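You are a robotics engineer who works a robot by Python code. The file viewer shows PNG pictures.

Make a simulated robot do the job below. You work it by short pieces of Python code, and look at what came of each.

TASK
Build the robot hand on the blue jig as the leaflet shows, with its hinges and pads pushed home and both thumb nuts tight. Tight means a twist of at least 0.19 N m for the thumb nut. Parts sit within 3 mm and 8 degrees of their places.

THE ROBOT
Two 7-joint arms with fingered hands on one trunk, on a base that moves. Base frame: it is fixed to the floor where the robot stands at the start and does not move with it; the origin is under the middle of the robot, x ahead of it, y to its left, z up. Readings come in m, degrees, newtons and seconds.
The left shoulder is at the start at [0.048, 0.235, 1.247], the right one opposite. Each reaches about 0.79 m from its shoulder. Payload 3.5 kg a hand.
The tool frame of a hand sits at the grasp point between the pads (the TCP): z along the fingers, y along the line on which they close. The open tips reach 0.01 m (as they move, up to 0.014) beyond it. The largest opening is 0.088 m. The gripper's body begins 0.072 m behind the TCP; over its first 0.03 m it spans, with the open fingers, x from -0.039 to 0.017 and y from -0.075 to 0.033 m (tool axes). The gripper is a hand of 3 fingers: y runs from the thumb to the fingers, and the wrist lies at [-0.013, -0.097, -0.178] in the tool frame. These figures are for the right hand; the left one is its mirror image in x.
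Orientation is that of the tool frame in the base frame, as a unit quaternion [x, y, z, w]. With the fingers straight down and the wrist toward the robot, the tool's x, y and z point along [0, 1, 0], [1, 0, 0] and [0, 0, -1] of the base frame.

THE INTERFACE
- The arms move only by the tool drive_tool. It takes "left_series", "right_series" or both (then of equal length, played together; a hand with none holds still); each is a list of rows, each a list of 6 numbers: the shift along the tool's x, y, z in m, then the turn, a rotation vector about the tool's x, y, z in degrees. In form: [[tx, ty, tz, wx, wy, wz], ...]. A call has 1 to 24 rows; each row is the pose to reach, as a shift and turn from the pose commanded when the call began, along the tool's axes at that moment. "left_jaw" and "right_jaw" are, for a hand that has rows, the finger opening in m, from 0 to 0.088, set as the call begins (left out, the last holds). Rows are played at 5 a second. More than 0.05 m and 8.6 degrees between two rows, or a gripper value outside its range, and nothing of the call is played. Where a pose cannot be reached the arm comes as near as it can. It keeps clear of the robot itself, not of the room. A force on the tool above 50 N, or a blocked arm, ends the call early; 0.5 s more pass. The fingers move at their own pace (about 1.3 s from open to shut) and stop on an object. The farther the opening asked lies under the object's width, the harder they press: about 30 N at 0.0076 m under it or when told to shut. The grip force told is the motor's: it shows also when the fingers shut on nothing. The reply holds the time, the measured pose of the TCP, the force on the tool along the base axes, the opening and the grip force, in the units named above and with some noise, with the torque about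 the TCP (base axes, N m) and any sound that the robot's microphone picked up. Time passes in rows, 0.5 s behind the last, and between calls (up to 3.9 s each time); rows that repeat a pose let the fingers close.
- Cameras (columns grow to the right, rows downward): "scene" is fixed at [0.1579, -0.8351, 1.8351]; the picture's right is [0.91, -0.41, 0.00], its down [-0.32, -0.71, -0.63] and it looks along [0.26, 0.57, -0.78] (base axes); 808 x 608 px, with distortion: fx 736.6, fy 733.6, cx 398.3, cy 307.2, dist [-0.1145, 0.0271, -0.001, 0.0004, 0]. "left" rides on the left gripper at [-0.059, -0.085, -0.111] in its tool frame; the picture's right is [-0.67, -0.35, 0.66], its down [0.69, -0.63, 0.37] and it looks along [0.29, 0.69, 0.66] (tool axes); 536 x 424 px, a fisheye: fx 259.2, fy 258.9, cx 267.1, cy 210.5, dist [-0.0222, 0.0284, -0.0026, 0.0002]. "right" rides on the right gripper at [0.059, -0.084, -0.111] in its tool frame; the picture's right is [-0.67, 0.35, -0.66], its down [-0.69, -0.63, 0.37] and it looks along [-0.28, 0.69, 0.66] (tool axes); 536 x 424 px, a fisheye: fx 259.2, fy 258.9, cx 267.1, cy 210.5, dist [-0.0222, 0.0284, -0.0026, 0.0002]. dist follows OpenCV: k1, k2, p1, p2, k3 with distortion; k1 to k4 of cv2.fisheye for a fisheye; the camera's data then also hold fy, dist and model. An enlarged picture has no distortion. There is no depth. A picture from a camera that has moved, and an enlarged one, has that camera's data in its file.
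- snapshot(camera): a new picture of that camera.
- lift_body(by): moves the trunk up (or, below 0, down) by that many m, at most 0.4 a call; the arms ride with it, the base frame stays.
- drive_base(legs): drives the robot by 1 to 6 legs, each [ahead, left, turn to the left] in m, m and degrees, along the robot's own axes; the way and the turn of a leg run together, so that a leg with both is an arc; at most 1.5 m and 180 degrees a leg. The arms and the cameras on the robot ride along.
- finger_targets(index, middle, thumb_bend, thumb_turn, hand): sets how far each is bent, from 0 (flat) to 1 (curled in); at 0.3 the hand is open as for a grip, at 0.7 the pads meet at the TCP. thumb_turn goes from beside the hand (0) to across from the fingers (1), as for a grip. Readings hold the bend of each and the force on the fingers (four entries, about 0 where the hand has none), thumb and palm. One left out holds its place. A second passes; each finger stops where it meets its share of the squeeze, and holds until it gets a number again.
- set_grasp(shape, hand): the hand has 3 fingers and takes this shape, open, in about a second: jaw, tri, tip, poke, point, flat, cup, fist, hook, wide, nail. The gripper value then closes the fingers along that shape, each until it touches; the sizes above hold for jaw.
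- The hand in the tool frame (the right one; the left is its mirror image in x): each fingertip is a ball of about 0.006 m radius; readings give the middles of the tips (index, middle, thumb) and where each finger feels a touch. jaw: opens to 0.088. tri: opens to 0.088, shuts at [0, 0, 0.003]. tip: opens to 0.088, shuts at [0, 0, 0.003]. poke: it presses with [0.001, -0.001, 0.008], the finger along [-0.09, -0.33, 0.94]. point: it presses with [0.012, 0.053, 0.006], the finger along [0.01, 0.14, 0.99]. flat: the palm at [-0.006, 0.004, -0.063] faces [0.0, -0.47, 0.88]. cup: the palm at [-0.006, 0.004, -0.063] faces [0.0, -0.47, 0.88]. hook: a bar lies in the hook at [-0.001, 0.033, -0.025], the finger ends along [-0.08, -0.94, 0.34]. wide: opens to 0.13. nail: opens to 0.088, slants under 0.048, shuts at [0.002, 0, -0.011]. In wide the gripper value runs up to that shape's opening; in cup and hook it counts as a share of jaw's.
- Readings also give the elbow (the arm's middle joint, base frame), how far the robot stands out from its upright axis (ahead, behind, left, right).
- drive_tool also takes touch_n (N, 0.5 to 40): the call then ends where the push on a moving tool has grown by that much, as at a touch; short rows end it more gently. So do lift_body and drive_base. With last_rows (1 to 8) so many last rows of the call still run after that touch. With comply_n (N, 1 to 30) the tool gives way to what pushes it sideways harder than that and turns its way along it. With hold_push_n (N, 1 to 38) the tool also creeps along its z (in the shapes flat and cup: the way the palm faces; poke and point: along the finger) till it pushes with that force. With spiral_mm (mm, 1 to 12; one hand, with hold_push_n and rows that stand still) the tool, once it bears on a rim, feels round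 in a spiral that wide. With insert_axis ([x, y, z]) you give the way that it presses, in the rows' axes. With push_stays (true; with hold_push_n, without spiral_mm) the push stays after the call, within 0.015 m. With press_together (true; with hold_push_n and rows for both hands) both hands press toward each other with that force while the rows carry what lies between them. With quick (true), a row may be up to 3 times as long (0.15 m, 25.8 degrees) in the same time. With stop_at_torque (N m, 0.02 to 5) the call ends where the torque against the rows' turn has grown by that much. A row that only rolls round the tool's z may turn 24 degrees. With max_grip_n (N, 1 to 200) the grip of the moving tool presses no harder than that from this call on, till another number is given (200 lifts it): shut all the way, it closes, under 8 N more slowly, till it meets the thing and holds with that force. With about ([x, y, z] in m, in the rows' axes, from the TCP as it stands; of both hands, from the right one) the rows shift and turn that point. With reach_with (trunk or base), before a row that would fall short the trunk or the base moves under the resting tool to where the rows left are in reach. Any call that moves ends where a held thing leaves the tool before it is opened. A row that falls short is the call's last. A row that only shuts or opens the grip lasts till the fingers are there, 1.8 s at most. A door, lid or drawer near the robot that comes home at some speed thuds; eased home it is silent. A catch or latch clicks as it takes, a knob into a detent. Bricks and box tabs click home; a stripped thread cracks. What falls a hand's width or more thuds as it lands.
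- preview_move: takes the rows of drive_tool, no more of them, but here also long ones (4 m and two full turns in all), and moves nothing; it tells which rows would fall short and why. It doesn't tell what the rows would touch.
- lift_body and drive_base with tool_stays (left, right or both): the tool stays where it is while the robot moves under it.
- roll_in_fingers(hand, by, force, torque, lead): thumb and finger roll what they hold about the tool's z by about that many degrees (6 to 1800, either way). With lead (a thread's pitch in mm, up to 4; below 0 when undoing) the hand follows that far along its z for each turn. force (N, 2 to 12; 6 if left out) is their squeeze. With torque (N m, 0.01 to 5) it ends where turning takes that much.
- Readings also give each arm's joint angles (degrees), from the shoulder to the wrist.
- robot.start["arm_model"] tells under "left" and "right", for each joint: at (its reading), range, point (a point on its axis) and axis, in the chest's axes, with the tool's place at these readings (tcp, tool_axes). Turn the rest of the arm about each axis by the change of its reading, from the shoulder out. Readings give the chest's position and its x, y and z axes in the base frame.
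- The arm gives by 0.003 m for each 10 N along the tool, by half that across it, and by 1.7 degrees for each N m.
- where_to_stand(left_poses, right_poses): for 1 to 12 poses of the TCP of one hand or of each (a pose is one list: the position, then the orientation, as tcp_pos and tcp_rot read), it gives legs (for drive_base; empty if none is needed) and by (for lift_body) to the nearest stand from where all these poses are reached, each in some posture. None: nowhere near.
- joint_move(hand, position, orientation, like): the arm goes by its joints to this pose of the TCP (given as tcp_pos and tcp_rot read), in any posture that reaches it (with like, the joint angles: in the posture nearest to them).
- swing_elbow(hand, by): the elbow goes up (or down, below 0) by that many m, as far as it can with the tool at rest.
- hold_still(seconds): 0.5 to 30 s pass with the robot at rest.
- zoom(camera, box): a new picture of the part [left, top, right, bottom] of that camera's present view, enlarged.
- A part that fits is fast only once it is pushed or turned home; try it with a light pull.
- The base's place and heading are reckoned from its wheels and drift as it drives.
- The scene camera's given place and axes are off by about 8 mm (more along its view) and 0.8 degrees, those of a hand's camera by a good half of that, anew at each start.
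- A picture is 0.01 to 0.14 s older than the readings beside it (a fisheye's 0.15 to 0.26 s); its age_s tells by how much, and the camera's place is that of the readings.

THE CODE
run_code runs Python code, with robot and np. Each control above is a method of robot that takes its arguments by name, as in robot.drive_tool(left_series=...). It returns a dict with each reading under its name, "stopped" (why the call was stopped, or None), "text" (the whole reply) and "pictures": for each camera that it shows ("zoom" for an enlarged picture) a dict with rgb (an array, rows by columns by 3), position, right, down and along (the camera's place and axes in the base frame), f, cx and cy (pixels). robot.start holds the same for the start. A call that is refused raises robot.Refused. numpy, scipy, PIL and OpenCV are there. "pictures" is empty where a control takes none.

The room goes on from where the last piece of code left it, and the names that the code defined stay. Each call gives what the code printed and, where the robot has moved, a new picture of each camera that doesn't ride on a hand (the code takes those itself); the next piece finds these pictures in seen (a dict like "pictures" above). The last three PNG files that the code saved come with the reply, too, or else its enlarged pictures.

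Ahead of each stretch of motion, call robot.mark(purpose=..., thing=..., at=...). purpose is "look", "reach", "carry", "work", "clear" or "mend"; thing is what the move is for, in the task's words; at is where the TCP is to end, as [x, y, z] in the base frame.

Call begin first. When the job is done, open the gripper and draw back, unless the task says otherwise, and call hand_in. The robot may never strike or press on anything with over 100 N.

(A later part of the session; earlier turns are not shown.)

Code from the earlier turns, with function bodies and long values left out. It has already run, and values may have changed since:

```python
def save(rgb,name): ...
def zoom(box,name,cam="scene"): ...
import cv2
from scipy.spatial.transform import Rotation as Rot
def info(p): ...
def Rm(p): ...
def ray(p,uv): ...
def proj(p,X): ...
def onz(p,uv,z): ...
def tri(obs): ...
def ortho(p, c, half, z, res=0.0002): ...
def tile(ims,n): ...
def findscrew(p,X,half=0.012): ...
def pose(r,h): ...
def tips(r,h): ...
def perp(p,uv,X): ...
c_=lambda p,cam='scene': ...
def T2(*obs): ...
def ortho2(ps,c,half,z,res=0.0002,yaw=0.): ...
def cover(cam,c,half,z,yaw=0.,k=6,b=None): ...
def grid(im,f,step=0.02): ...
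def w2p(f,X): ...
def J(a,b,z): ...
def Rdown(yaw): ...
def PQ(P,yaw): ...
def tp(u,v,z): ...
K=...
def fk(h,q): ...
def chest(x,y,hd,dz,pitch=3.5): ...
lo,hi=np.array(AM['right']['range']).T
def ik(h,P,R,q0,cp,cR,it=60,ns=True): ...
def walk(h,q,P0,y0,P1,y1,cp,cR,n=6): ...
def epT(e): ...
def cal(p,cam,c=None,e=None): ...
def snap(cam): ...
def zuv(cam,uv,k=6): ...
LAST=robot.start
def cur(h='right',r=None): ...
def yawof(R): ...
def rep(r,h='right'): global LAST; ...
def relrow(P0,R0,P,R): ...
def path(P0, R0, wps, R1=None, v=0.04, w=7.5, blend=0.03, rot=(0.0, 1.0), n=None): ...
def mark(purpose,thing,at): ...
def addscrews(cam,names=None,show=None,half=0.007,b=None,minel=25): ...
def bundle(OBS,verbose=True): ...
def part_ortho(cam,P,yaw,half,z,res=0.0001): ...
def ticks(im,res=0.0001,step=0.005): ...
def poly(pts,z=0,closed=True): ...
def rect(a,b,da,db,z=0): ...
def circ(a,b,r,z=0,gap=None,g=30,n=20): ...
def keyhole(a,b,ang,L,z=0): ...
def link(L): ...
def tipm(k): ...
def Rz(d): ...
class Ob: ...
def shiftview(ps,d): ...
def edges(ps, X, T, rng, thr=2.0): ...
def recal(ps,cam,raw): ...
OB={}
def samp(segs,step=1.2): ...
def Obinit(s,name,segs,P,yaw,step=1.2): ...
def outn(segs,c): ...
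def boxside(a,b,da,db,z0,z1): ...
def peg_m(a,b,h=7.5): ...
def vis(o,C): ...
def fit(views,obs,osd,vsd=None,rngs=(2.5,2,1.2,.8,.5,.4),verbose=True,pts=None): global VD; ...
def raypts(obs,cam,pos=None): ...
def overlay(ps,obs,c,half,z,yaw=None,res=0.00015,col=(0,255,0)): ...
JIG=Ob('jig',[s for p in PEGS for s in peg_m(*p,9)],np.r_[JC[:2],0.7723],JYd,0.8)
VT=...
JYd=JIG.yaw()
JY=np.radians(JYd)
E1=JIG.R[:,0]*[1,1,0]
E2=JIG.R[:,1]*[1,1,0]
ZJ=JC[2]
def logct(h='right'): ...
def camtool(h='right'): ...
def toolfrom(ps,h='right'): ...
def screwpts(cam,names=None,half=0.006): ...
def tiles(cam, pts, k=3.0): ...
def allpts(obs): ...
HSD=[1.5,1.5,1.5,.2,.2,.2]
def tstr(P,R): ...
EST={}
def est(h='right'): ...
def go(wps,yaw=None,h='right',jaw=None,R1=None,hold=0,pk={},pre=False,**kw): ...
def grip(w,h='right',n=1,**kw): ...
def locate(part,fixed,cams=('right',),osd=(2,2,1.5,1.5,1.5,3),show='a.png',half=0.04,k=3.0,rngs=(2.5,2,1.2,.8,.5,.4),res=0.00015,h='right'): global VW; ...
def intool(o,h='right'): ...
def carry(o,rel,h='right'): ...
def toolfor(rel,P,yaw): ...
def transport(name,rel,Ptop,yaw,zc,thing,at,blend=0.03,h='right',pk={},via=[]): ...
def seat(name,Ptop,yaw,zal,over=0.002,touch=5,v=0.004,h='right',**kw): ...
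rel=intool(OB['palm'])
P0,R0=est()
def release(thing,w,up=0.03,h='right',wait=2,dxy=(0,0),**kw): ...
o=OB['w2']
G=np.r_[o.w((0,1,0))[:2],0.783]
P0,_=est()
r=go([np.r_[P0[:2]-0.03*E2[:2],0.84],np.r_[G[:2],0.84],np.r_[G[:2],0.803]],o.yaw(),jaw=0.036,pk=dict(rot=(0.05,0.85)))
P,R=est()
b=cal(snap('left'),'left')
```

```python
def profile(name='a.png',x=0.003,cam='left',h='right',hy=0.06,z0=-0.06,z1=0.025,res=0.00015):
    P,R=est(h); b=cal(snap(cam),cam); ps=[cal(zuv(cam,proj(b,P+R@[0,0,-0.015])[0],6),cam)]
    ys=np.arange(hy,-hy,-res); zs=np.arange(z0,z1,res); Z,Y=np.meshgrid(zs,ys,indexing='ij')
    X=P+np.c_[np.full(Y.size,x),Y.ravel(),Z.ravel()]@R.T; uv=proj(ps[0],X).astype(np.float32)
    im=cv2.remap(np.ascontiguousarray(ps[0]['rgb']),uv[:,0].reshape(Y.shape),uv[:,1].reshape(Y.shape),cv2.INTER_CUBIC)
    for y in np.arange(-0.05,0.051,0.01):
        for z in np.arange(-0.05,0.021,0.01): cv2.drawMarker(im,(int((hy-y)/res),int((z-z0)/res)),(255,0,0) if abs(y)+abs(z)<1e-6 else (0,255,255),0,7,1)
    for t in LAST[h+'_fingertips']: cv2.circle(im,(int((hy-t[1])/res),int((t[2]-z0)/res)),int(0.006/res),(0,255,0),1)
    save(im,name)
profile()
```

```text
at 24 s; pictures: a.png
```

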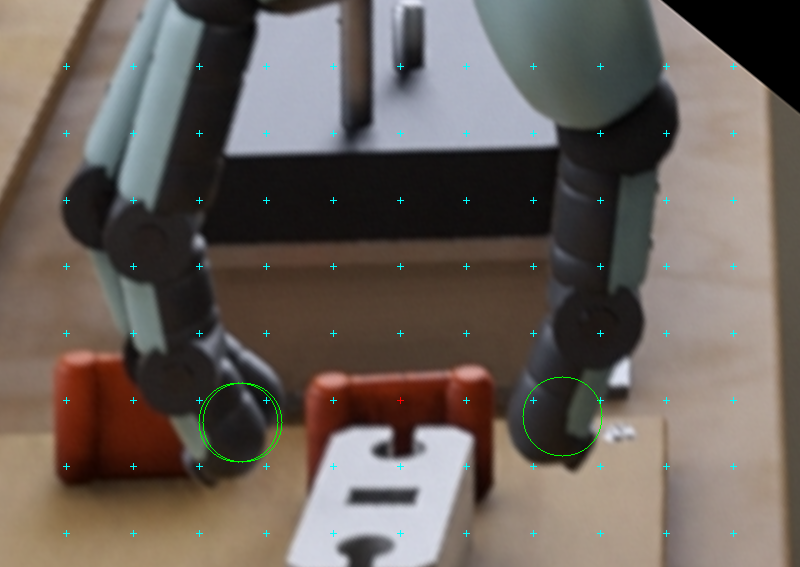

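```python
o=OB['w2']; G=np.r_[o.w((0.5,1,0))[:2],0.7825]
r=go([G+[0,0,0.010],G],o.yaw(),pk=dict(v=0.008,blend=0.005))
r=grip(0.005,max_grip_n=14); print(r.get('right_touch'))
V=locate(o,[OB[k] for k in ['g1','tipB','tipA','w1','g2']],osd=(2,2,.5,1,1,3)); rel=intool(o); print(rel)
```

```text
t=25.2 P=[ 0.5019 -0.3613  0.7805] yaw=8.85 z=[-0.005 -0.006 -1.   ] F=[0.1, -0.3, -0.5] T=[-0.02, 0.02, 0.01] w=0.0354 g=0.1 q=[-18.8, 35.5, 12.7, 127.7, 53.9, -77.2, 34.0] stop=None
  > right joints allow a turn about the tool's z of: [90.0, -270.0]
t=26.5 P=[ 0.5018 -0.3612  0.7806] yaw=8.85 z=[-0.005 -0.006 -1.   ] F=[0.3, -0.8, 0.4] T=[-0.01, 0.01, -0.01] w=0.0178 g=14.1 q=[-18.8, 35.5, 12.7, 127.7, 53.9, -77.2, 34.1] stop=None
  > right joints allow a turn about the tool's z of: [90.0, -270.0]
  tips [[0.0053, 0.0152, 0.0029], [-0.0094, 0.0153, 0.0029], [0.0, -0.0149, 0.0022]] ff [8.4, 4.8, 0.1, 0.1, 13.2, 0.0]
[[0.0049, 0.0105, 0.0031], [-0.0098, 0.0114, 0.0033], [0.0002, -0.0106, 0.0021]]
g1 in [157] / 160
tipB in [163] / 167
tipA in [155] / 167
w1 in [168] / 180
g2 in [157] / 160
 view 0 [-0.6   2.06  0.59  0.06 -0.08 -0.03] screws [3.  0.1]
tool P=[ 0.5005 -0.3609  0.7816] yaw=8.80 z=[-0.002 -0.005 -1.   ]
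w2: P=[ 0.5028 -0.3619  0.788 ] yaw=7.49 up=[ 0.01 -0.    1.  ] jig(a,b,yaw)=(-29.21,-348.29,-5.25) d [ 3.26  0.22  0.1  -0.01  0.58 -1.56] sd [0.35 0.16 0.4  0.66 0.52 0.63] in [122] / 180
(array([-0.0013,  0.0021, -0.0064]), array([[-0.0228,  0.9997, -0.006 ],
       [ 0.9997,  0.0229,  0.0071],
       [ 0.0073, -0.0058, -1.    ]]))
at 26 s; pictures: scene, a.png
```

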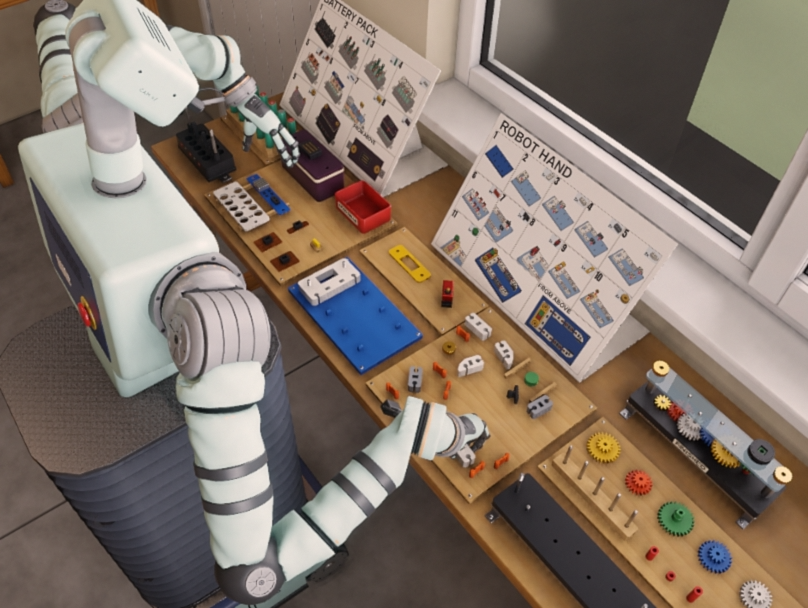

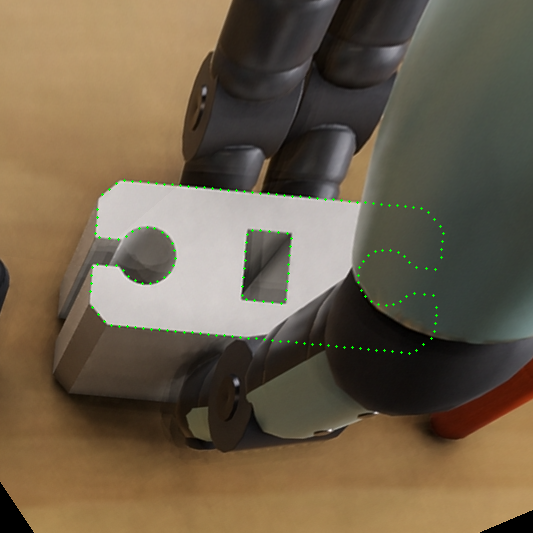

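```python
TOFF=np.array([-0.0006,0.0013,0])
def toolfrom(ps,h='right'):
    c,Rc=camtool(h); R=Rm(ps[0]).T@Rc.T; return ps[0]['position']-R@c+(R@TOFF if h=='right' else 0),R
EST['right']=toolfrom(V[0]); rel=intool(OB['w2'])
r=transport('w2',rel,J(-42,20,0.808),JYd,0.822,'white finger link',J(-42,20,ZJ+0.012))
logct(); V=locate(OB['w2'],[JIG,OB['palm']],cams=('right','left','scene')); print(intool(OB['w2']))
```

```text
t=28.3 P=[ 0.4688 -0.2392  0.8215] yaw=10.80 z=[-0.003 -0.    -1.   ] F=[0.1, -0.8, 0.5] T=[-0.03, 0.02, -0.01] w=0.0172 g=14.3 q=[-11.1, 16.0, -0.2, 143.8, 43.4, -105.5, 45.5] stop=None
  > right hand out of reach, approached as far as the arm can: row 6 (row 6: joint 4 at its end (1 is at the shoulder); short by 0.008 m and 0.0 degrees)
  > right joints allow a turn about the tool's z of: [0.0, -300.0]
cam in tool [  60.3035  -84.3712 -109.7469] [-0.2877  0.6953  0.6588]
jig in [293, 197, 203] / 1056
palm in [193, 430, 425] / 431
 view 0 [-0.78  2.32  0.47  0.01 -0.12 -0.09] screws [0.  0.  0.1 0.1 0.1 0.4 0.1 0.1]
 view 1 [-1.44  2.22  1.16 -0.12 -0.07 -0.03] screws [0.1 0.1 0.1 0.1 0.1 0.6 2.9 0.3 0.  0.1 0.1]
 view 2 [-0.07 -0.04  0.04 -0.   -0.    0.  ] screws [0.  0.1 0.1 0.1 0.6 0.  0.1 2.7 0.1 0.1 0.1 0.  0.1 0.1 0.3 0.1]
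tool P=[ 0.4699 -0.2366  0.822 ] yaw=10.72 z=[ 0.001 -0.003 -1.   ]
w2: P=[ 0.4698 -0.2375  0.8285] yaw=8.29 up=[ 0.017 -0.019  1.   ] jig(a,b,yaw)=(-34.00,-219.72,-4.44) d [-0.03  2.29  0.68  0.83  0.34 -1.21] sd [0.08 0.1  0.1  0.21 0.36 0.22] in [121, 129, 46] / 180
(array([-0.0009, -0.0003, -0.0065]), array([[-0.0423,  0.9988, -0.025 ],
       [ 0.999 ,  0.0426,  0.0132],
       [ 0.0143, -0.0244, -0.9996]]))
at 28 s; pictures: scene, a.png
```

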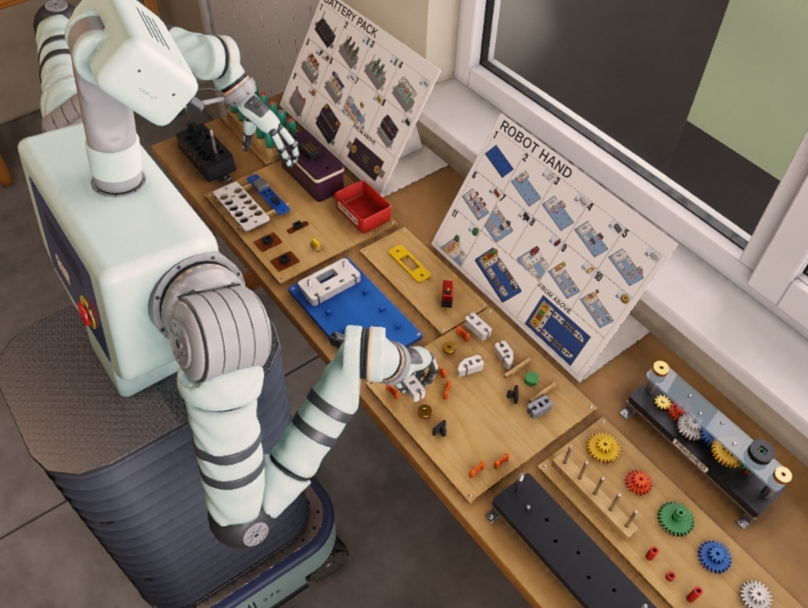

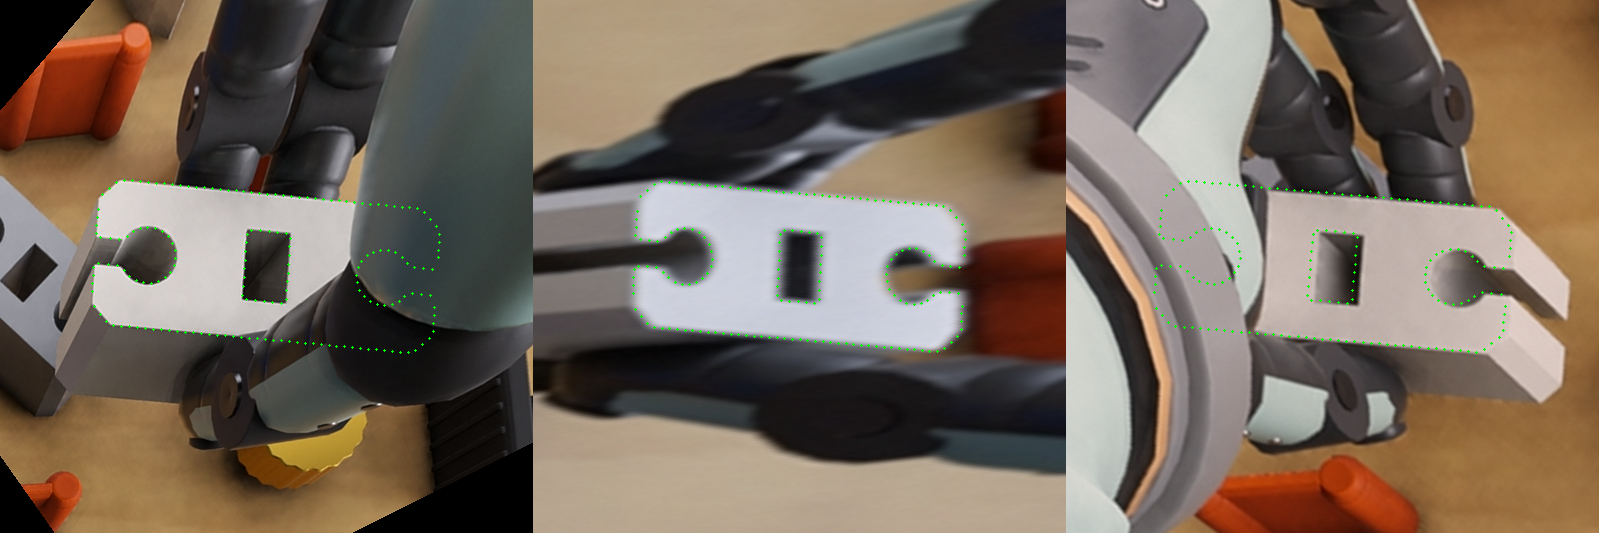

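```python
print(LAST['chest position'],LAST['chest axes'])
def chestat(dz):
    c0=np.array([0.0858,-0.0524,1.2332]); c1=np.array([0.1070,-0.0480,1.152]); t=-dz/0.08
    return c0+(c1-c0)*t, Rz(12.5)@Rot.from_euler('y',3.5+4.4*t,degrees=True).as_matrix()
K2=dict(K); K2.update(nearTipH=(J(-42,-82,.825),0),nearHingeH=(J(-42,-57,.83),0),h4H=(tp(188,1040,.82),4.5),g1H=(tp(204,859,.82),-42.7),h3H=(tp(406,735,.82),-50.5),nut2H=(tp(450,978,.82),0),tipBH=(tp(342,477,.82),-107.5))
for dz in [-0.08,-0.04,-0.02]:
    cp,cR=chestat(dz); P1=J(60,-200,0.85); q0,e=walk('right',LAST['right_joint angles'],cur()[0],12.7,P1,JYd,cp,cR); out=[]
    for k,(P,y) in K2.items():
        q,e=walk('right',q0,P1,JYd,P,y+JYd,cp,cR); m=np.minimum(q-lo,hi-q); out.append(f"{k}:{'X%.0f'%(e*1000) if e>5e-4 else '%d(j%d,e%d)'%(m.min(),m.argmin()+1,q[3])}")
    print(dz,' '.join(out))
```

```text
[0.1058, -0.0477, 1.1523] [[0.9672, 0.2145, -0.1358], [-0.2166, 0.9763, -0.0001], [0.1325, 0.0295, 0.9907]]
-0.08 palm:27(j4,e116) palmJ:38(j4,e105) w1:40(j4,e103) g1:13(j4,e130) g2:40(j5,e57) tipA:41(j4,e102) tipB:6(j2,e90) tipB2:49(j4,e94) tipBJ2:28(j5,e101) tipBJ:7(j4,e136) farJ:33(j4,e110) nearJ:22(j4,e121) h5:30(j5,e80) h4:3(j4,e140) spool:47(j4,e96) servo:34(j2,e88) clamp:38(j2,e87) servoJ:36(j4,e107) clampJ:37(j4,e106) h6:30(j5,e90) h3:18(j4,e125) nearTipH:1(j4,e142) nearHingeH:3(j4,e140) h4H:X26 g1H:8(j4,e135) h3H:14(j4,e129) nut2H:2(j4,e141) tipBH:3(j2,e95)
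-0.04 palm:35(j4,e108) palmJ:46(j4,e97) w1:49(j4,e94) g1:22(j4,e121) g2:40(j4,e42) tipA:49(j4,e94) tipB:10(j2,e81) tipB2:57(j5,e85) tipBJ2:34(j5,e93) tipBJ:15(j4,e128) farJ:34(j2,e103) nearJ:29(j4,e114) h5:33(j5,e71) h4:11(j4,e132) spool:56(j4,e87) servo:33(j2,e79) clamp:35(j2,e78) servoJ:44(j4,e99) clampJ:45(j4,e98) h6:33(j5,e82) h3:27(j4,e116) nearTipH:9(j4,e134) nearHingeH:10(j4,e133) h4H:5(j4,e138) g1H:15(j4,e128) h3H:21(j4,e122) nut2H:10(j4,e133) tipBH:7(j2,e87)
-0.02 palm:39(j4,e104) palmJ:47(j2,e92) w1:54(j4,e89) g1:26(j4,e117) g2:29(j4,e31) tipA:54(j4,e89) tipB:12(j2,e75) tipB2:56(j5,e80) tipBJ2:37(j5,e88) tipBJ:20(j4,e123) farJ:33(j2,e98) nearJ:32(j2,e110) h5:35(j5,e66) h4:16(j4,e127) spool:61(j4,e82) servo:32(j2,e74) clamp:33(j2,e72) servoJ:47(j2,e95) clampJ:46(j2,e94) h6:34(j5,e77) h3:31(j4,e112) nearTipH:13(j4,e130) nearHingeH:14(j4,e129) h4H:9(j4,e134) g1H:20(j4,e123) h3H:25(j4,e118) nut2H:14(j4,e129) tipBH:9(j2,e82)
at 28 s; pictures: none, as the robot has not moved
```

```python
rel=intool(OB['w2'])
mark('mend','white finger link',est()[0])
r=rep(robot.lift_body(by=0.04,tool_stays='both')); EST['right']=None; print(r['chest position'],r['left_tcp_pos'])
def go(wps,yaw=None,h='right',jaw=None,R1=None,hold=0,pk={},pre=False,**kw):
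    P0,R0=est(h)
    if yaw is not None: R1=Rdown(yaw)
    rows=path(P0,R0,wps,R1,**pk); rows+=[rows[-1]]*hold
    t=robot.preview_move(**{h+'_series':rows})['text']
    if pre: print(len(rows),t); return
    if 'every row is in reach' not in t: raise RuntimeError(t)
    a={h+'_series':rows}
    if jaw is not None: a[h+'_jaw']=jaw
    r=robot.drive_tool(**a,**kw); EST[h]=None
    if r['stopped'] is None and 'hold_push_n' not in kw and 'comply_n' not in kw and np.linalg.norm(np.array(wps[-1])-P0)<0.06 and 'short' not in r['text']: EST[h]=(np.array(wps[-1],float),R0 if R1 is None else R1)
    return rep(r,h)
Pt,Rt=toolfor(rel,J(-42,20,0.808),JYd); mark('carry','white finger link',J(-42,20,ZJ+0.012))
r=go([np.r_[Pt[:2],0.822],Pt],R1=Rt); carry(OB['w2'],rel)
logct(); V=locate(OB['w2'],[JIG,OB['palm']],cams=('right','left','scene')); print(intool(OB['w2']))
```

```text
t=29.6 P=[ 0.4694 -0.2382  0.8195] yaw=10.80 z=[-0.003 -0.003 -1.   ] F=[0.0, -0.5, -0.9] T=[0.02, -0.04, 0.0] w=0.0172 g=13.9 q=[-14.3, 16.5, -3.5, 136.0, 36.3, -93.4, 40.7] stop=None
[0.0957, -0.0493, 1.1916] [0.4021, 0.2654, 0.9515]
t=31.9 P=[ 0.4101 -0.0067  0.8034] yaw=15.21 z=[ 0.019 -0.017 -1.   ] F=[0.5, -0.1, 0.0] T=[-0.02, -0.02, 0.01] w=0.0163 g=14.2 q=[5.8, 8.8, -50.7, 121.0, 11.5, -109.2, 81.1] stop=None
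  > right joints allow a turn about the tool's z of: [20.0, -330.0]
cam in tool [  57.6697  -85.4819 -111.3134] [-0.2861  0.6938  0.6609]
jig in [111, 151, 245] / 1056
palm in [393, 429, 151] / 431
 view 0 [-1.96  3.23  1.49 -0.23  0.13  0.02] screws [0.2 0.  0.1 0.1 0.1 0.1 0.2 0.2 0.1]
 view 1 [-1.68  1.6   1.16 -0.11 -0.07 -0.01] screws [0.1 0.  0.1 0.1 0.4 3.  0.3 0.  0.1]
 view 2 [-0.03  0.03  0.   -0.    0.   -0.  ] screws [0.  3.4 0.1 0.1 0.6 0.  3.7 0.  0.  0.1 0.1 0.  0.1 0.1 0.  0.1]
tool P=[ 0.4089 -0.0057  0.8057] yaw=15.17 z=[ 0.017 -0.021 -1.   ]
w2: P=[ 0.409  -0.0075  0.812 ] yaw=14.79 up=[-0.012  0.008  1.   ] jig(a,b,yaw)=(-42.53,17.97,2.05) d [-0.95 -0.04  2.   -0.65 -0.65  2.01] sd [0.05 0.08 0.07 0.25 0.46 0.16] in [52, 175, 102] / 180
(array([-0.002 , -0.0003, -0.0062]), array([[-0.0066,  0.9999, -0.0139],
       [ 1.    ,  0.0066,  0.0016],
       [ 0.0016, -0.0139, -0.9999]]))
at 32 s; pictures: scene, a.png
```

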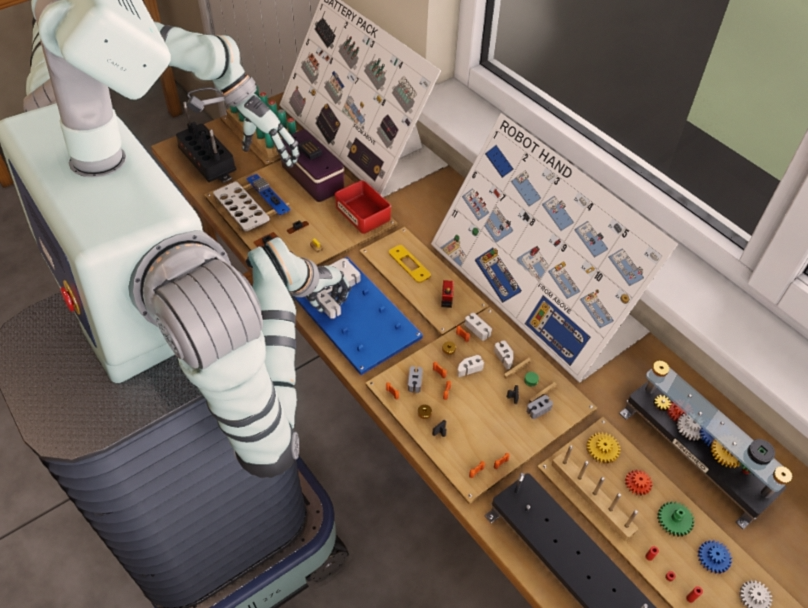

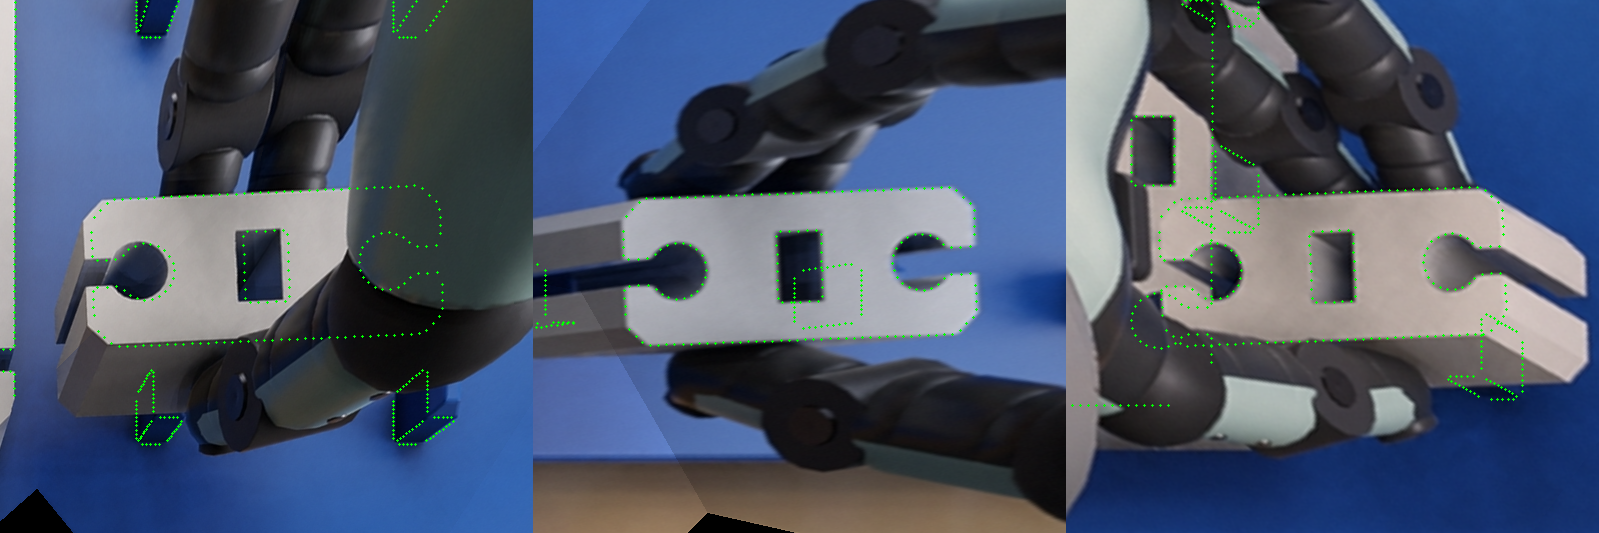

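```python
import copy
for idx in [[0],[1],[2],[0,1],[0,2],[1,2]]:
    o=copy.copy(OB['w2']); print(idx,end=' '); fit([V[i] for i in idx],[o],[(2,2,2,1.5,1.5,3)],rngs=(2,1.5,1.2,.8,.5,.4))
for p in V[0]: print(p['position'],p['along'],p['f'],p['cx'],p['cy'],p['age_s'])
save(overlay(V[0],[JIG,OB['palm'],OB['w2']],J(0,10,0),(0.075,0.11),0.778,res=0.0002),'a.png')
```

```text
[0] w2: P=[ 0.4091 -0.0064  0.8118] yaw=14.65 up=[0.005 0.015 1.   ] jig(a,b,yaw)=(-42.21,19.04,1.91) d [ 0.08  1.11 -0.11 -0.43  0.96 -0.14] sd [0.62 0.21 0.67 0.75 0.71 0.72] in [118] / 180
[1] w2: P=[ 0.4089 -0.007   0.8124] yaw=14.82 up=[-0.003  0.011  1.   ] jig(a,b,yaw)=(-42.57,18.51,2.08) d [-0.16  0.52  0.45 -0.18  0.49  0.03] sd [0.4  1.07 0.91 0.34 0.73 0.17] in [175] / 180
[2] w2: P=[ 0.4089 -0.0074  0.8118] yaw=14.51 up=[-0.001  0.016  1.   ] jig(a,b,yaw)=(-42.62,18.11,1.78) d [-0.12  0.12 -0.11 -0.47  0.62 -0.27] sd [0.37 1.22 1.51 0.57 0.63 0.32] in [134] / 180
[0, 1] w2: P=[ 0.409  -0.0072  0.8123] yaw=14.79 up=[0.006 0.014 1.   ] jig(a,b,yaw)=(-42.54,18.35,2.06) d [-0.09  0.36  0.32 -0.35  1.    0.01] sd [0.09 0.16 0.13 0.23 0.47 0.17] in [76, 172] / 180
[0, 2] w2: P=[ 0.4093 -0.0068  0.8112] yaw=13.98 up=[-0.009  0.005  1.   ] jig(a,b,yaw)=(-42.17,18.67,1.24) d [ 0.2   0.76 -0.72  0.17  0.17 -0.81] sd [0.1  0.09 0.14 0.57 0.62 0.4 ] in [66, 86] / 180
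[1, 2] w2: P=[ 0.409  -0.0076  0.8119] yaw=14.77 up=[-0.     0.012  1.   ] jig(a,b,yaw)=(-42.59,17.94,2.04) d [-0.04 -0.04 -0.03 -0.25  0.64 -0.01] sd [0.05 0.08 0.08 0.25 0.53 0.16] in [162, 131] / 180
[0.3128 0.0303 0.916 ] [ 0.7526 -0.1006 -0.6508] 766.9 568.9 441.5 0.214
[0.3128 0.0303 0.916 ] [ 0.7526 -0.1006 -0.6508] 872.6 427.4 350.9 0.214
[0.3128 0.0303 0.916 ] [ 0.7526 -0.1006 -0.6508] 824.2 258.3 -17.5 0.214
[0.3128 0.0303 0.916 ] [ 0.7526 -0.1006 -0.6508] 708.4 55.5 -70.1 0.214
at 32 s; pictures: a.png
```

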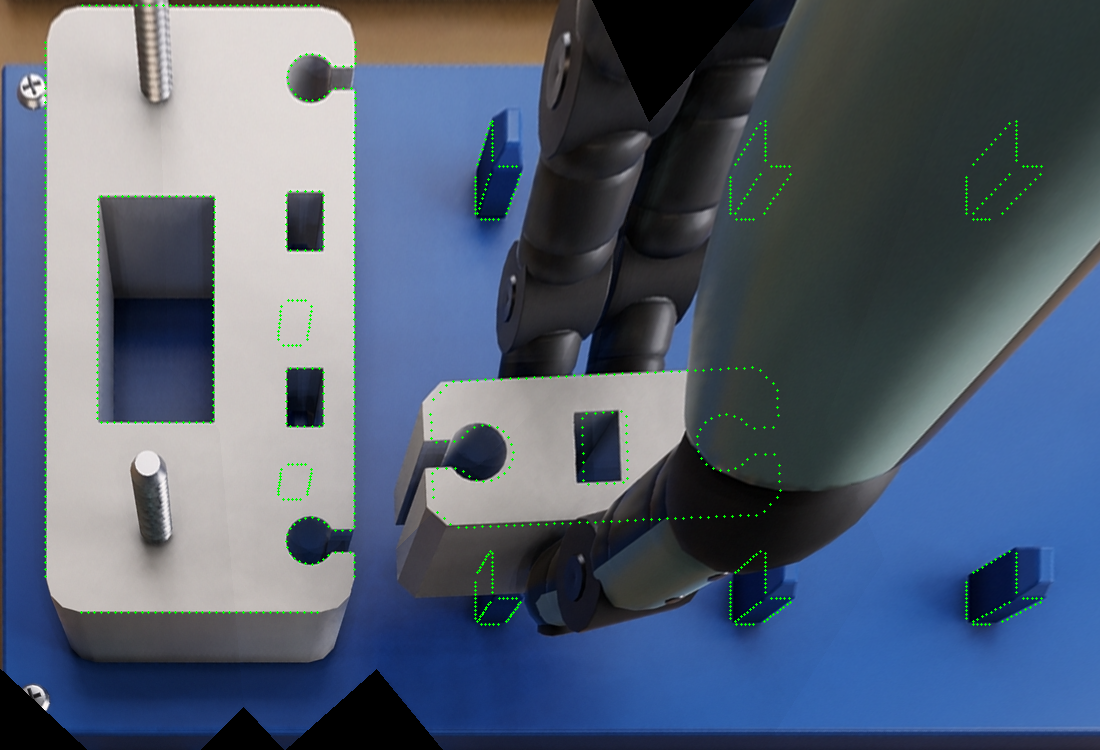

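```python
print(robot.snapshot(camera='right')['text'],robot.snapshot(camera='right')['taken'])
V=locate(OB['w2'],[JIG,OB['palm']],cams=('right','left','scene')); print(intool(OB['w2']))
for idx in [[0],[1],[2],[0,1],[0,2],[1,2]]:
    o=copy.copy(OB['w2']); print(idx,end=' '); fit([V[i] for i in idx],[o],[(2,2,2,1.5,1.5,3)],rngs=(2,1.5,1.2,.8,.5,.4))
```

```text
taken 
jig in [124, 145, 244] / 1056
palm in [382, 427, 152] / 431
 view 0 [-1.84  3.05  1.62 -0.18  0.19  0.05] screws [0.1 0.1 0.1 0.1 0.  0.1 0.2 1.4 0.1]
 view 1 [-1.66  1.63  1.13 -0.12 -0.06 -0.01] screws [0.1 0.  0.1 0.1 0.4 3.  0.3 0.  0.1]
 view 2 [-0.03  0.03  0.   -0.    0.   -0.  ] screws [0.  0.1 0.1 0.7 0.  3.5 0.  0.  0.1 0.1 0.  0.1 0.1 0.  0.1]
tool P=[ 0.409  -0.0057  0.8058] yaw=15.19 z=[ 0.016 -0.02  -1.   ]
w2: P=[ 0.409  -0.0075  0.812 ] yaw=14.80 up=[-0.014  0.008  1.   ] jig(a,b,yaw)=(-42.53,17.99,2.06) d [-0.    0.02  0.02  0.01 -0.12  0.01] sd [0.05 0.08 0.07 0.25 0.46 0.16] in [56, 176, 94] / 180
(array([-0.0019, -0.0003, -0.0062]), array([[-0.0069,  0.9999, -0.0124],
       [ 1.    ,  0.0068, -0.0013],
       [-0.0012, -0.0124, -0.9999]]))
[0] w2: P=[ 0.4092 -0.0065  0.8118] yaw=14.63 up=[0.005 0.015 1.   ] jig(a,b,yaw)=(-42.17,18.96,1.89) d [ 0.14  1.03 -0.15 -0.41  1.08 -0.17] sd [0.62 0.22 0.68 0.75 0.71 0.73] in [117] / 180
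[1] w2: P=[ 0.4089 -0.007   0.8124] yaw=14.82 up=[-0.004  0.011  1.   ] jig(a,b,yaw)=(-42.57,18.53,2.08) d [-0.15  0.52  0.45 -0.18  0.58  0.02] sd [0.4  1.07 0.91 0.34 0.74 0.17] in [176] / 180
[2] w2: P=[ 0.4089 -0.0074  0.8118] yaw=14.51 up=[-0.001  0.016  1.   ] jig(a,b,yaw)=(-42.62,18.12,1.77) d [-0.11  0.11 -0.14 -0.49  0.71 -0.29] sd [0.37 1.22 1.51 0.56 0.64 0.32] in [135] / 180
[0, 1] w2: P=[ 0.409  -0.0072  0.8123] yaw=14.78 up=[0.004 0.014 1.   ] jig(a,b,yaw)=(-42.53,18.33,2.05) d [-0.08  0.34  0.3  -0.34  1.04 -0.01] sd [0.09 0.17 0.13 0.23 0.48 0.17] in [75, 172] / 180
[0, 2] w2: P=[ 0.4092 -0.0068  0.8113] yaw=13.99 up=[-0.009  0.004  1.   ] jig(a,b,yaw)=(-42.18,18.64,1.25) d [ 0.2   0.71 -0.69  0.22  0.27 -0.8 ] sd [0.1  0.09 0.14 0.57 0.62 0.4 ] in [67, 83] / 180
[1, 2] w2: P=[ 0.409  -0.0076  0.8119] yaw=14.76 up=[-0.001  0.012  1.   ] jig(a,b,yaw)=(-42.58,17.94,2.03) d [-0.04 -0.06 -0.05 -0.25  0.74 -0.03] sd [0.05 0.08 0.08 0.26 0.54 0.17] in [161, 131] / 180
at 32 s; pictures: a.png
```

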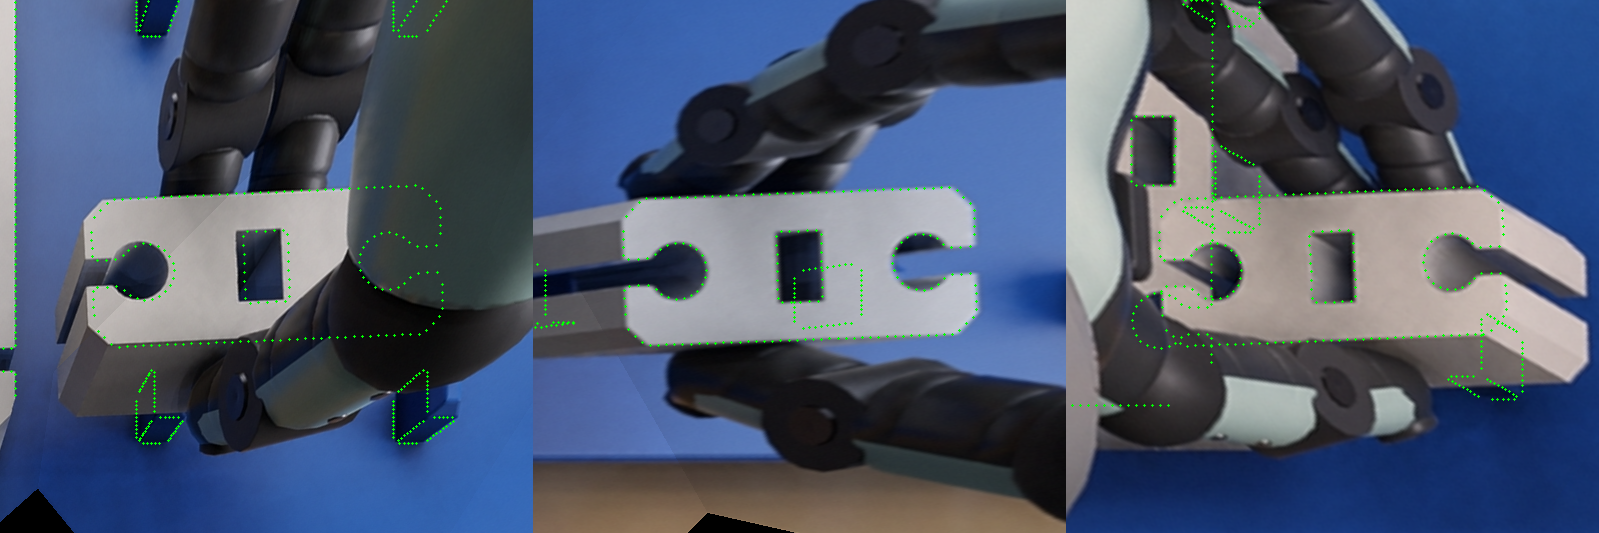

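```python
o=OB['w2']; o.P=J(-42.5,18.3,0.812); o.R=Rot.from_rotvec([-0.012,-0.002,0]).as_matrix()@Rz(JYd+1.9)
r=seat('w2',J(-42,19.8,ZJ+0.018),JYd,0.805,touch=9,over=0.0015)
V=locate(OB['w2'],[JIG,OB['palm']],cams=('right','left','scene'))
```

```text
t=33.5 P=[ 0.4097 -0.0035  0.7825] yaw=13.17 z=[ 0.018 -0.006 -1.   ] F=[0.3, -5.0, 5.4] T=[-0.01, 0.06, -0.05] w=0.0171 g=13.7 q=[5.7, 9.2, -51.7, 117.0, 8.5, -104.9, 83.4] stop=None
  > right joints allow a turn about the tool's z of: [20.0, -330.0]
planned tool [ 0.4091 -0.0041  0.7846]
jig in [123, 142, 242] / 1056
palm in [425, 425, 197] / 431
 view 0 [ 0.54 -0.54  1.36 -0.01 -0.03  0.09] screws [0.1 2.7 3.1 0.1 0.  0.3 0. ]
 view 1 [ 0.51  0.01  0.44 -0.12 -0.04  0.  ] screws [0.1 0.  0.  0.  1.6 0.3 0.3 0.1 0. ]
 view 2 [-0.02  0.05 -0.02  0.    0.   -0.  ] screws [0.1 1.4 0.1 0.1 0.7 0.  3.2 0.  0.  0.1 0.1 0.  0.1 0.1 0.  0. ]
tool P=[ 0.4102 -0.0041  0.7838] yaw=13.21 z=[ 0.018 -0.006 -1.   ]
w2: P=[ 0.4097 -0.0053  0.7909] yaw=13.02 up=[ 0.005 -0.001  1.   ] jig(a,b,yaw)=(-41.40,20.00,0.29) d [-0.02 -0.24  2.15 -0.04  0.51  0.4 ] sd [0.05 0.07 0.09 0.32 0.37 0.17] in [120, 126, 145] / 180
at 34 s; pictures: scene, a.png
```

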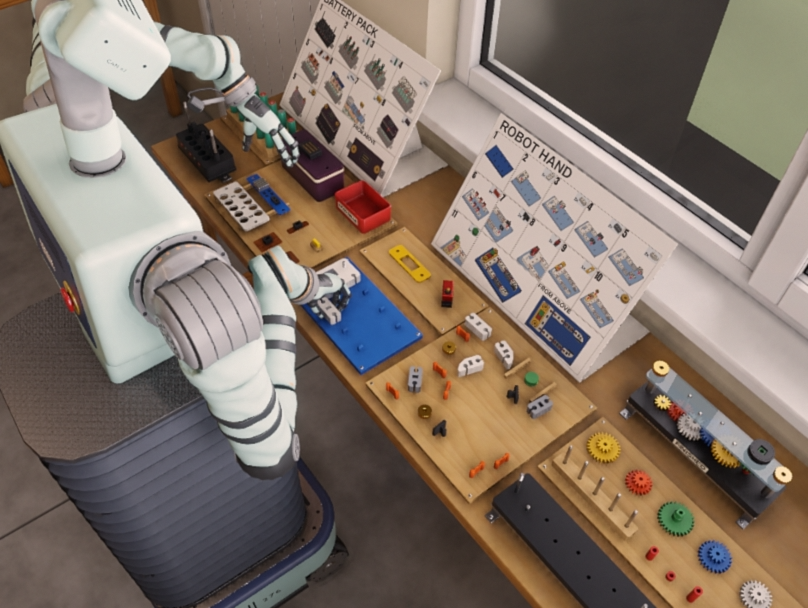

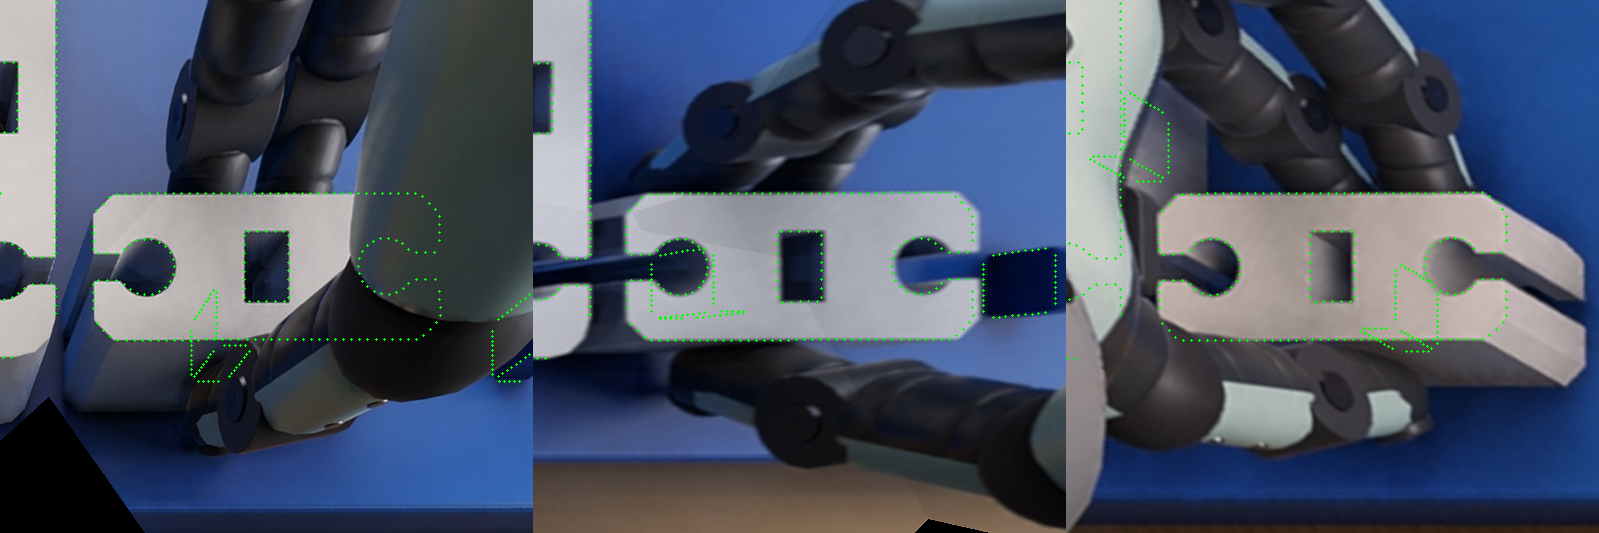

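```python
def path(P0,R0,wps,R1=None,v=0.04,w=7.5,blend=0.03,rot=(0.,1.),n=None,lin=0.15):
    pts=[np.array(P0)]+[np.array(p,float) for p in wps]; dense=[pts[0]]
    for i in range(1,len(pts)-1):
        a,b,c=pts[i-1],pts[i],pts[i+1]; la,lc=np.linalg.norm(b-a),np.linalg.norm(c-b)
        if la<1e-6 or lc<1e-6: continue
        s=b+(a-b)/la*min(blend,la*(0.75 if i==1 else .5)); e=b+(c-b)/lc*min(blend,lc*(0.75 if i==len(pts)-2 else .5))
        for t in np.linspace(0,1,9): dense.append((1-t)**2*s+2*t*(1-t)*b+t*t*e)
    dense.append(pts[-1]); dense=np.array(dense); s=np.r_[0,np.cumsum(np.linalg.norm(np.diff(dense,axis=0),axis=1)+1e-9)]
    rv=Rot.from_matrix(R0.T@(R0 if R1 is None else R1)).as_rotvec()
    for N in ([n] if n else range(1,25)):
        t=np.arange(N+1)/N; u=(1-lin)*(t*t*(3-2*t))+lin*t
        Ps=np.stack([np.interp(u*s[-1],s,dense[:,k]) for k in range(3)],1); fr=np.clip((t-rot[0])/(rot[1]-rot[0]),0,1)
        if np.linalg.norm(np.diff(Ps,axis=0),axis=1).max()<=v and np.diff(fr).max()*np.degrees(np.linalg.norm(rv))<=w: break
    return [relrow(P0,R0,Ps[i],R0@Rot.from_rotvec(rv*fr[i]).as_matrix()) for i in range(1,N+1)]
r=release('white finger link',0.030,0.024)
o=OB['w1']; G=np.r_[o.w((1.2,3,0))[:2],0.785]
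mark('reach','white finger link',G); P0,_=est()
r=go([np.r_[P0[:2]+0.03*E1[:2],0.825],np.r_[G[:2],0.825],np.r_[G[:2],0.806]],o.yaw(),jaw=0.029,hold=1); print(r['right_fingertips'])
logct(); V=locate(None,[OB[k] for k in ['w1','tipB','tipA','g1']])
fit([tiles(c,allpts([OB['palm'],JIG,OB['w2']]),6) for c in ['scene','left']],[OB['w2'],OB['palm'],JIG],[(1,1,1,1,1,1),None,None],[[.3,.3,.3,.02,.02,.02],HSD],pts=[screwpts('scene'),screwpts('left')])
H1=tp(98,334,0.788); b=cal(snap('right'),'right'); save(zuv('right',proj(b,H1-[0,0,0.008])[0],4)['rgb'],'a.png')
ims=[]
for z in [0.788,0.790]:
    for v in [VT[0],VT[1],VT[2],V[0]]: ims.append(ticks(ortho2(v,H1,(0.016,0.02),z,0.0001,JY+np.radians(4.5))[0]))
save(tile(ims,4),'b.png')
```

```text
t=36.4 P=[ 0.4089 -0.0014  0.8053] yaw=13.26 z=[ 0.016 -0.005 -1.   ] F=[0.9, -0.4, -0.1] T=[-0.02, -0.03, -0.01] w=0.0283 g=0.1 q=[4.9, 6.8, -50.1, 120.4, 10.0, -109.3, 81.3] stop=None
  > right joints allow a turn about the tool's z of: [20.0, -330.0]
t=38.9 P=[ 0.6477 -0.1451  0.8056] yaw=15.46 z=[ 0.  0. -1.] F=[-1.1, 0.5, 0.0] T=[-0.02, 0.0, -0.01] w=0.0286 g=0.1 q=[25.9, 32.4, -26.0, 98.0, 42.1, -81.4, 56.7] stop=None
  > right joints allow a turn about the tool's z of: [130.0, -140.0]
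[[0.0055, 0.0215, 0.0039], [-0.0094, 0.0212, 0.0038], [0.0002, -0.0213, 0.0026]]
cam in tool [  57.8757  -85.3136 -111.8   ] [-0.2842  0.6948  0.6607]
w1 in [126] / 180
tipB in [144] / 167
tipA in [148] / 167
g1 in [0] / 160
 view 0 [-0.61  2.1   2.5   0.12  0.02 -0.12] screws [0.  0.1 0.  0.3 0.  0.1]
tool P=[ 0.6482 -0.1441  0.8092] yaw=15.33 z=[-0.     0.004 -1.   ]
w2: P=[ 0.4096 -0.0051  0.791 ] yaw=12.69 up=[0.001 0.001 1.   ] jig(a,b,yaw)=(-41.50,20.21,-0.05) d [-0.15  0.18  0.12 -0.1  -0.19 -0.33] sd [0.04 0.07 0.07 0.21 0.42 0.13] in [174, 177] / 180
 view 0 [-0.05  0.04 -0.   -0.   -0.   -0.  ] screws [0.1 0.1 0.1 0.1 0.6 2.2 0.1 0.1 0.1 2.7 0.1 2.5 0.1 0.  0.1]
 view 1 [-0.03  0.16  0.64 -0.1  -0.09  0.  ] screws [0.2 0.1 0.1 0.1 0.3 0.4 0.4 0.1 0.  0. ]
at 39 s; pictures: scene, a.png, b.png
```

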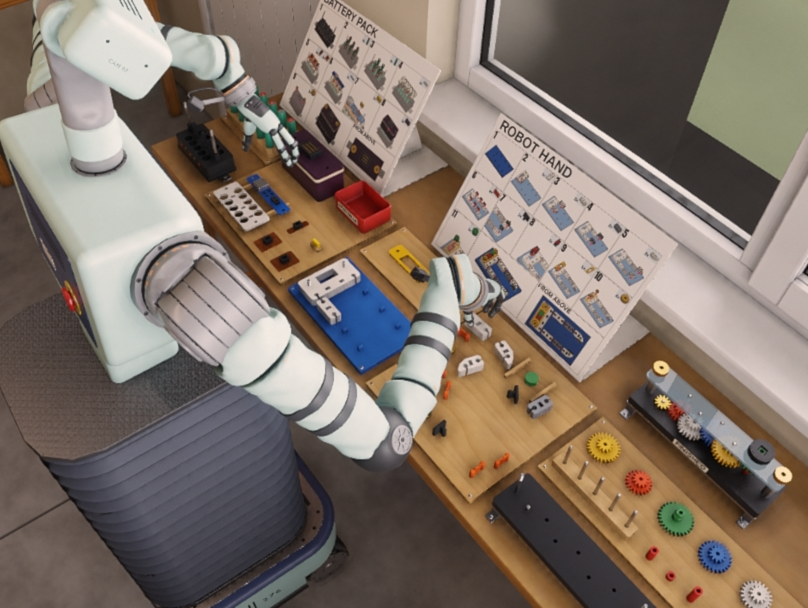

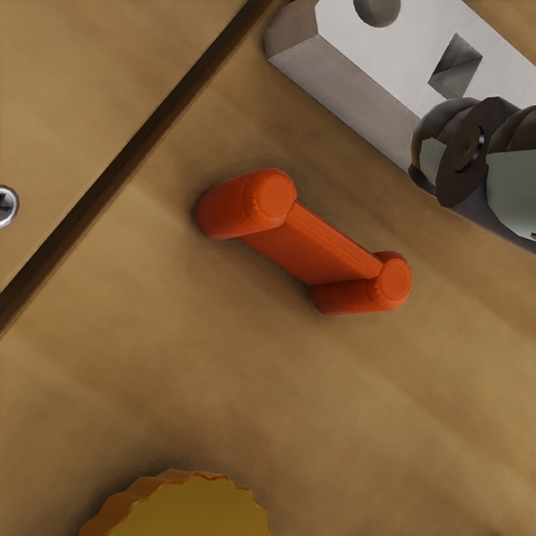

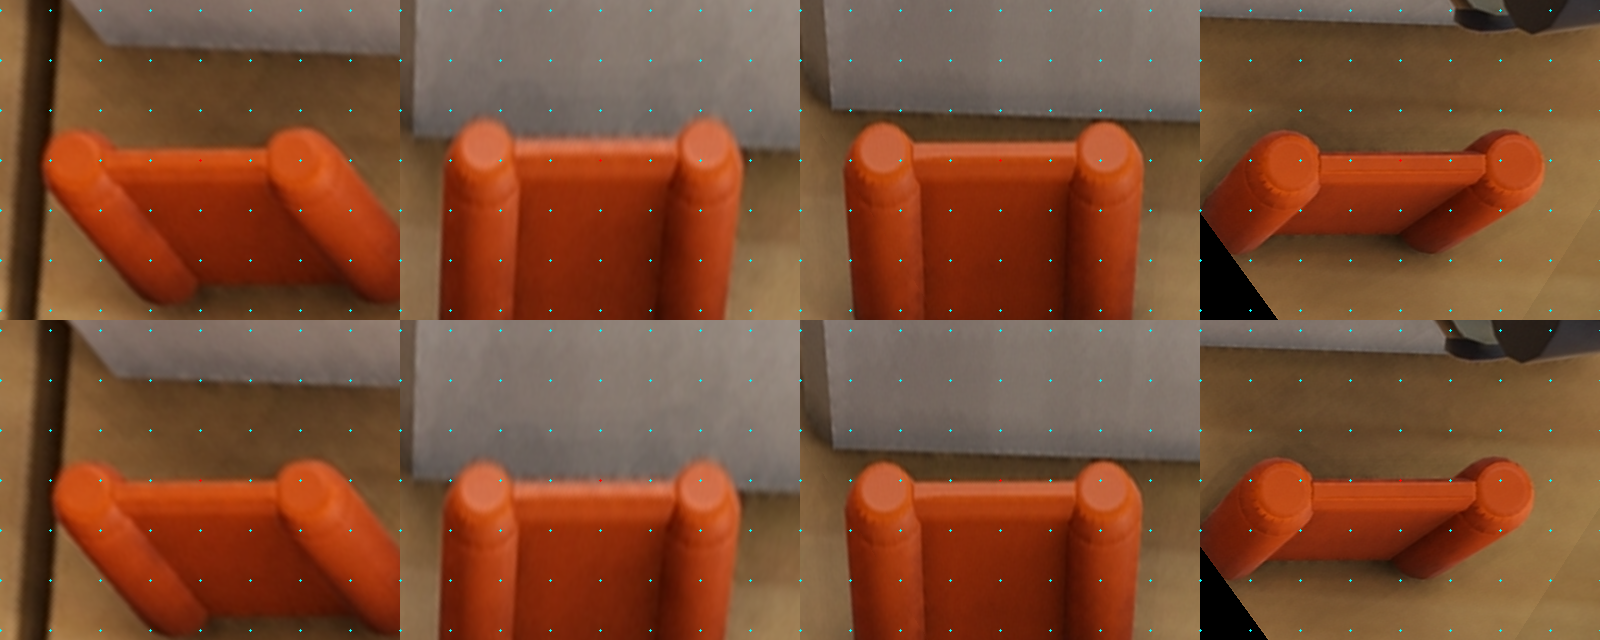

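```python
H1c=np.r_[H1[:2],0.79]+Rz(JYd+4.5)@np.array([-0.0015,0.0006,0]); o=OB['w1']; print(o.R.T@(H1c-o.P)*1000)
G=np.r_[o.w((1.2,2.5,0))[:2],0.7857]
r=go([G+[0,0,0.014],G],o.yaw(),pk=dict(v=0.006,blend=0.004),touch_n=4)
if r['stopped'] is None:
    r=grip(0.005,max_grip_n=14); print(r.get('right_touch'))
V=locate(o,[OB[k] for k in ['tipB','tipA']],osd=(2,2,.3,.5,.5,3),half=0.05); rel=intool(o); print(rel)
```

```text
[-34.3549   4.5864   2.0888]
t=40.5 P=[ 0.6494 -0.145   0.7833] yaw=15.36 z=[ 0.001  0.002 -1.   ] F=[0.3, 0.6, -0.6] T=[0.01, 0.02, 0.0] w=0.0286 g=0.0 q=[25.2, 31.5, -27.2, 94.4, 39.0, -76.4, 55.1] stop=None
  > right joints allow a turn about the tool's z of: [130.0, -130.0]
t=41.5 P=[ 0.6495 -0.145   0.7834] yaw=15.36 z=[ 0.001  0.002 -1.   ] F=[0.7, -0.3, -0.1] T=[0.06, 0.03, 0.0] w=0.0197 g=14.0 q=[25.2, 31.5, -27.2, 94.4, 39.0, -76.4, 55.1] stop=None
  > right joints allow a turn about the tool's z of: [130.0, -130.0]
  tips [[0.005, 0.0143, 0.003], [-0.0099, 0.0159, 0.0028], [0.0003, -0.0145, 0.0024]] ff [8.5, 3.9, 0.1, 0.1, 12.6, 0.0]
[[0.0054, 0.0116, 0.0034], [-0.0106, 0.0125, 0.0029], [0.0, -0.0099, 0.0023]]
tipB in [127] / 167
tipA in [165] / 167
 view 0 [-1.45  0.59  0.86  0.05  0.   -0.11] screws [0.1 0.  0.2 0. ]
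tool P=[ 0.6492 -0.1449  0.784 ] yaw=15.37 z=[-0.001  0.003 -1.   ]
w1: P=[ 0.6466 -0.148   0.7879] yaw=13.88 up=[-0. -0.  1.] jig(a,b,yaw)=(158.27,-171.37,1.14) d [-0.94 -0.9   0.01  0.01 -0.01 -1.35] sd [0.31 0.18 0.29 0.48 0.49 0.69] in [23] / 180
(array([-0.0023, -0.0033, -0.004 ]), array([[-0.026 ,  0.9997,  0.0031],
       [ 0.9997,  0.026 ,  0.0001],
       [ 0.    ,  0.0031, -1.    ]]))
at 42 s; pictures: scene, a.png
```

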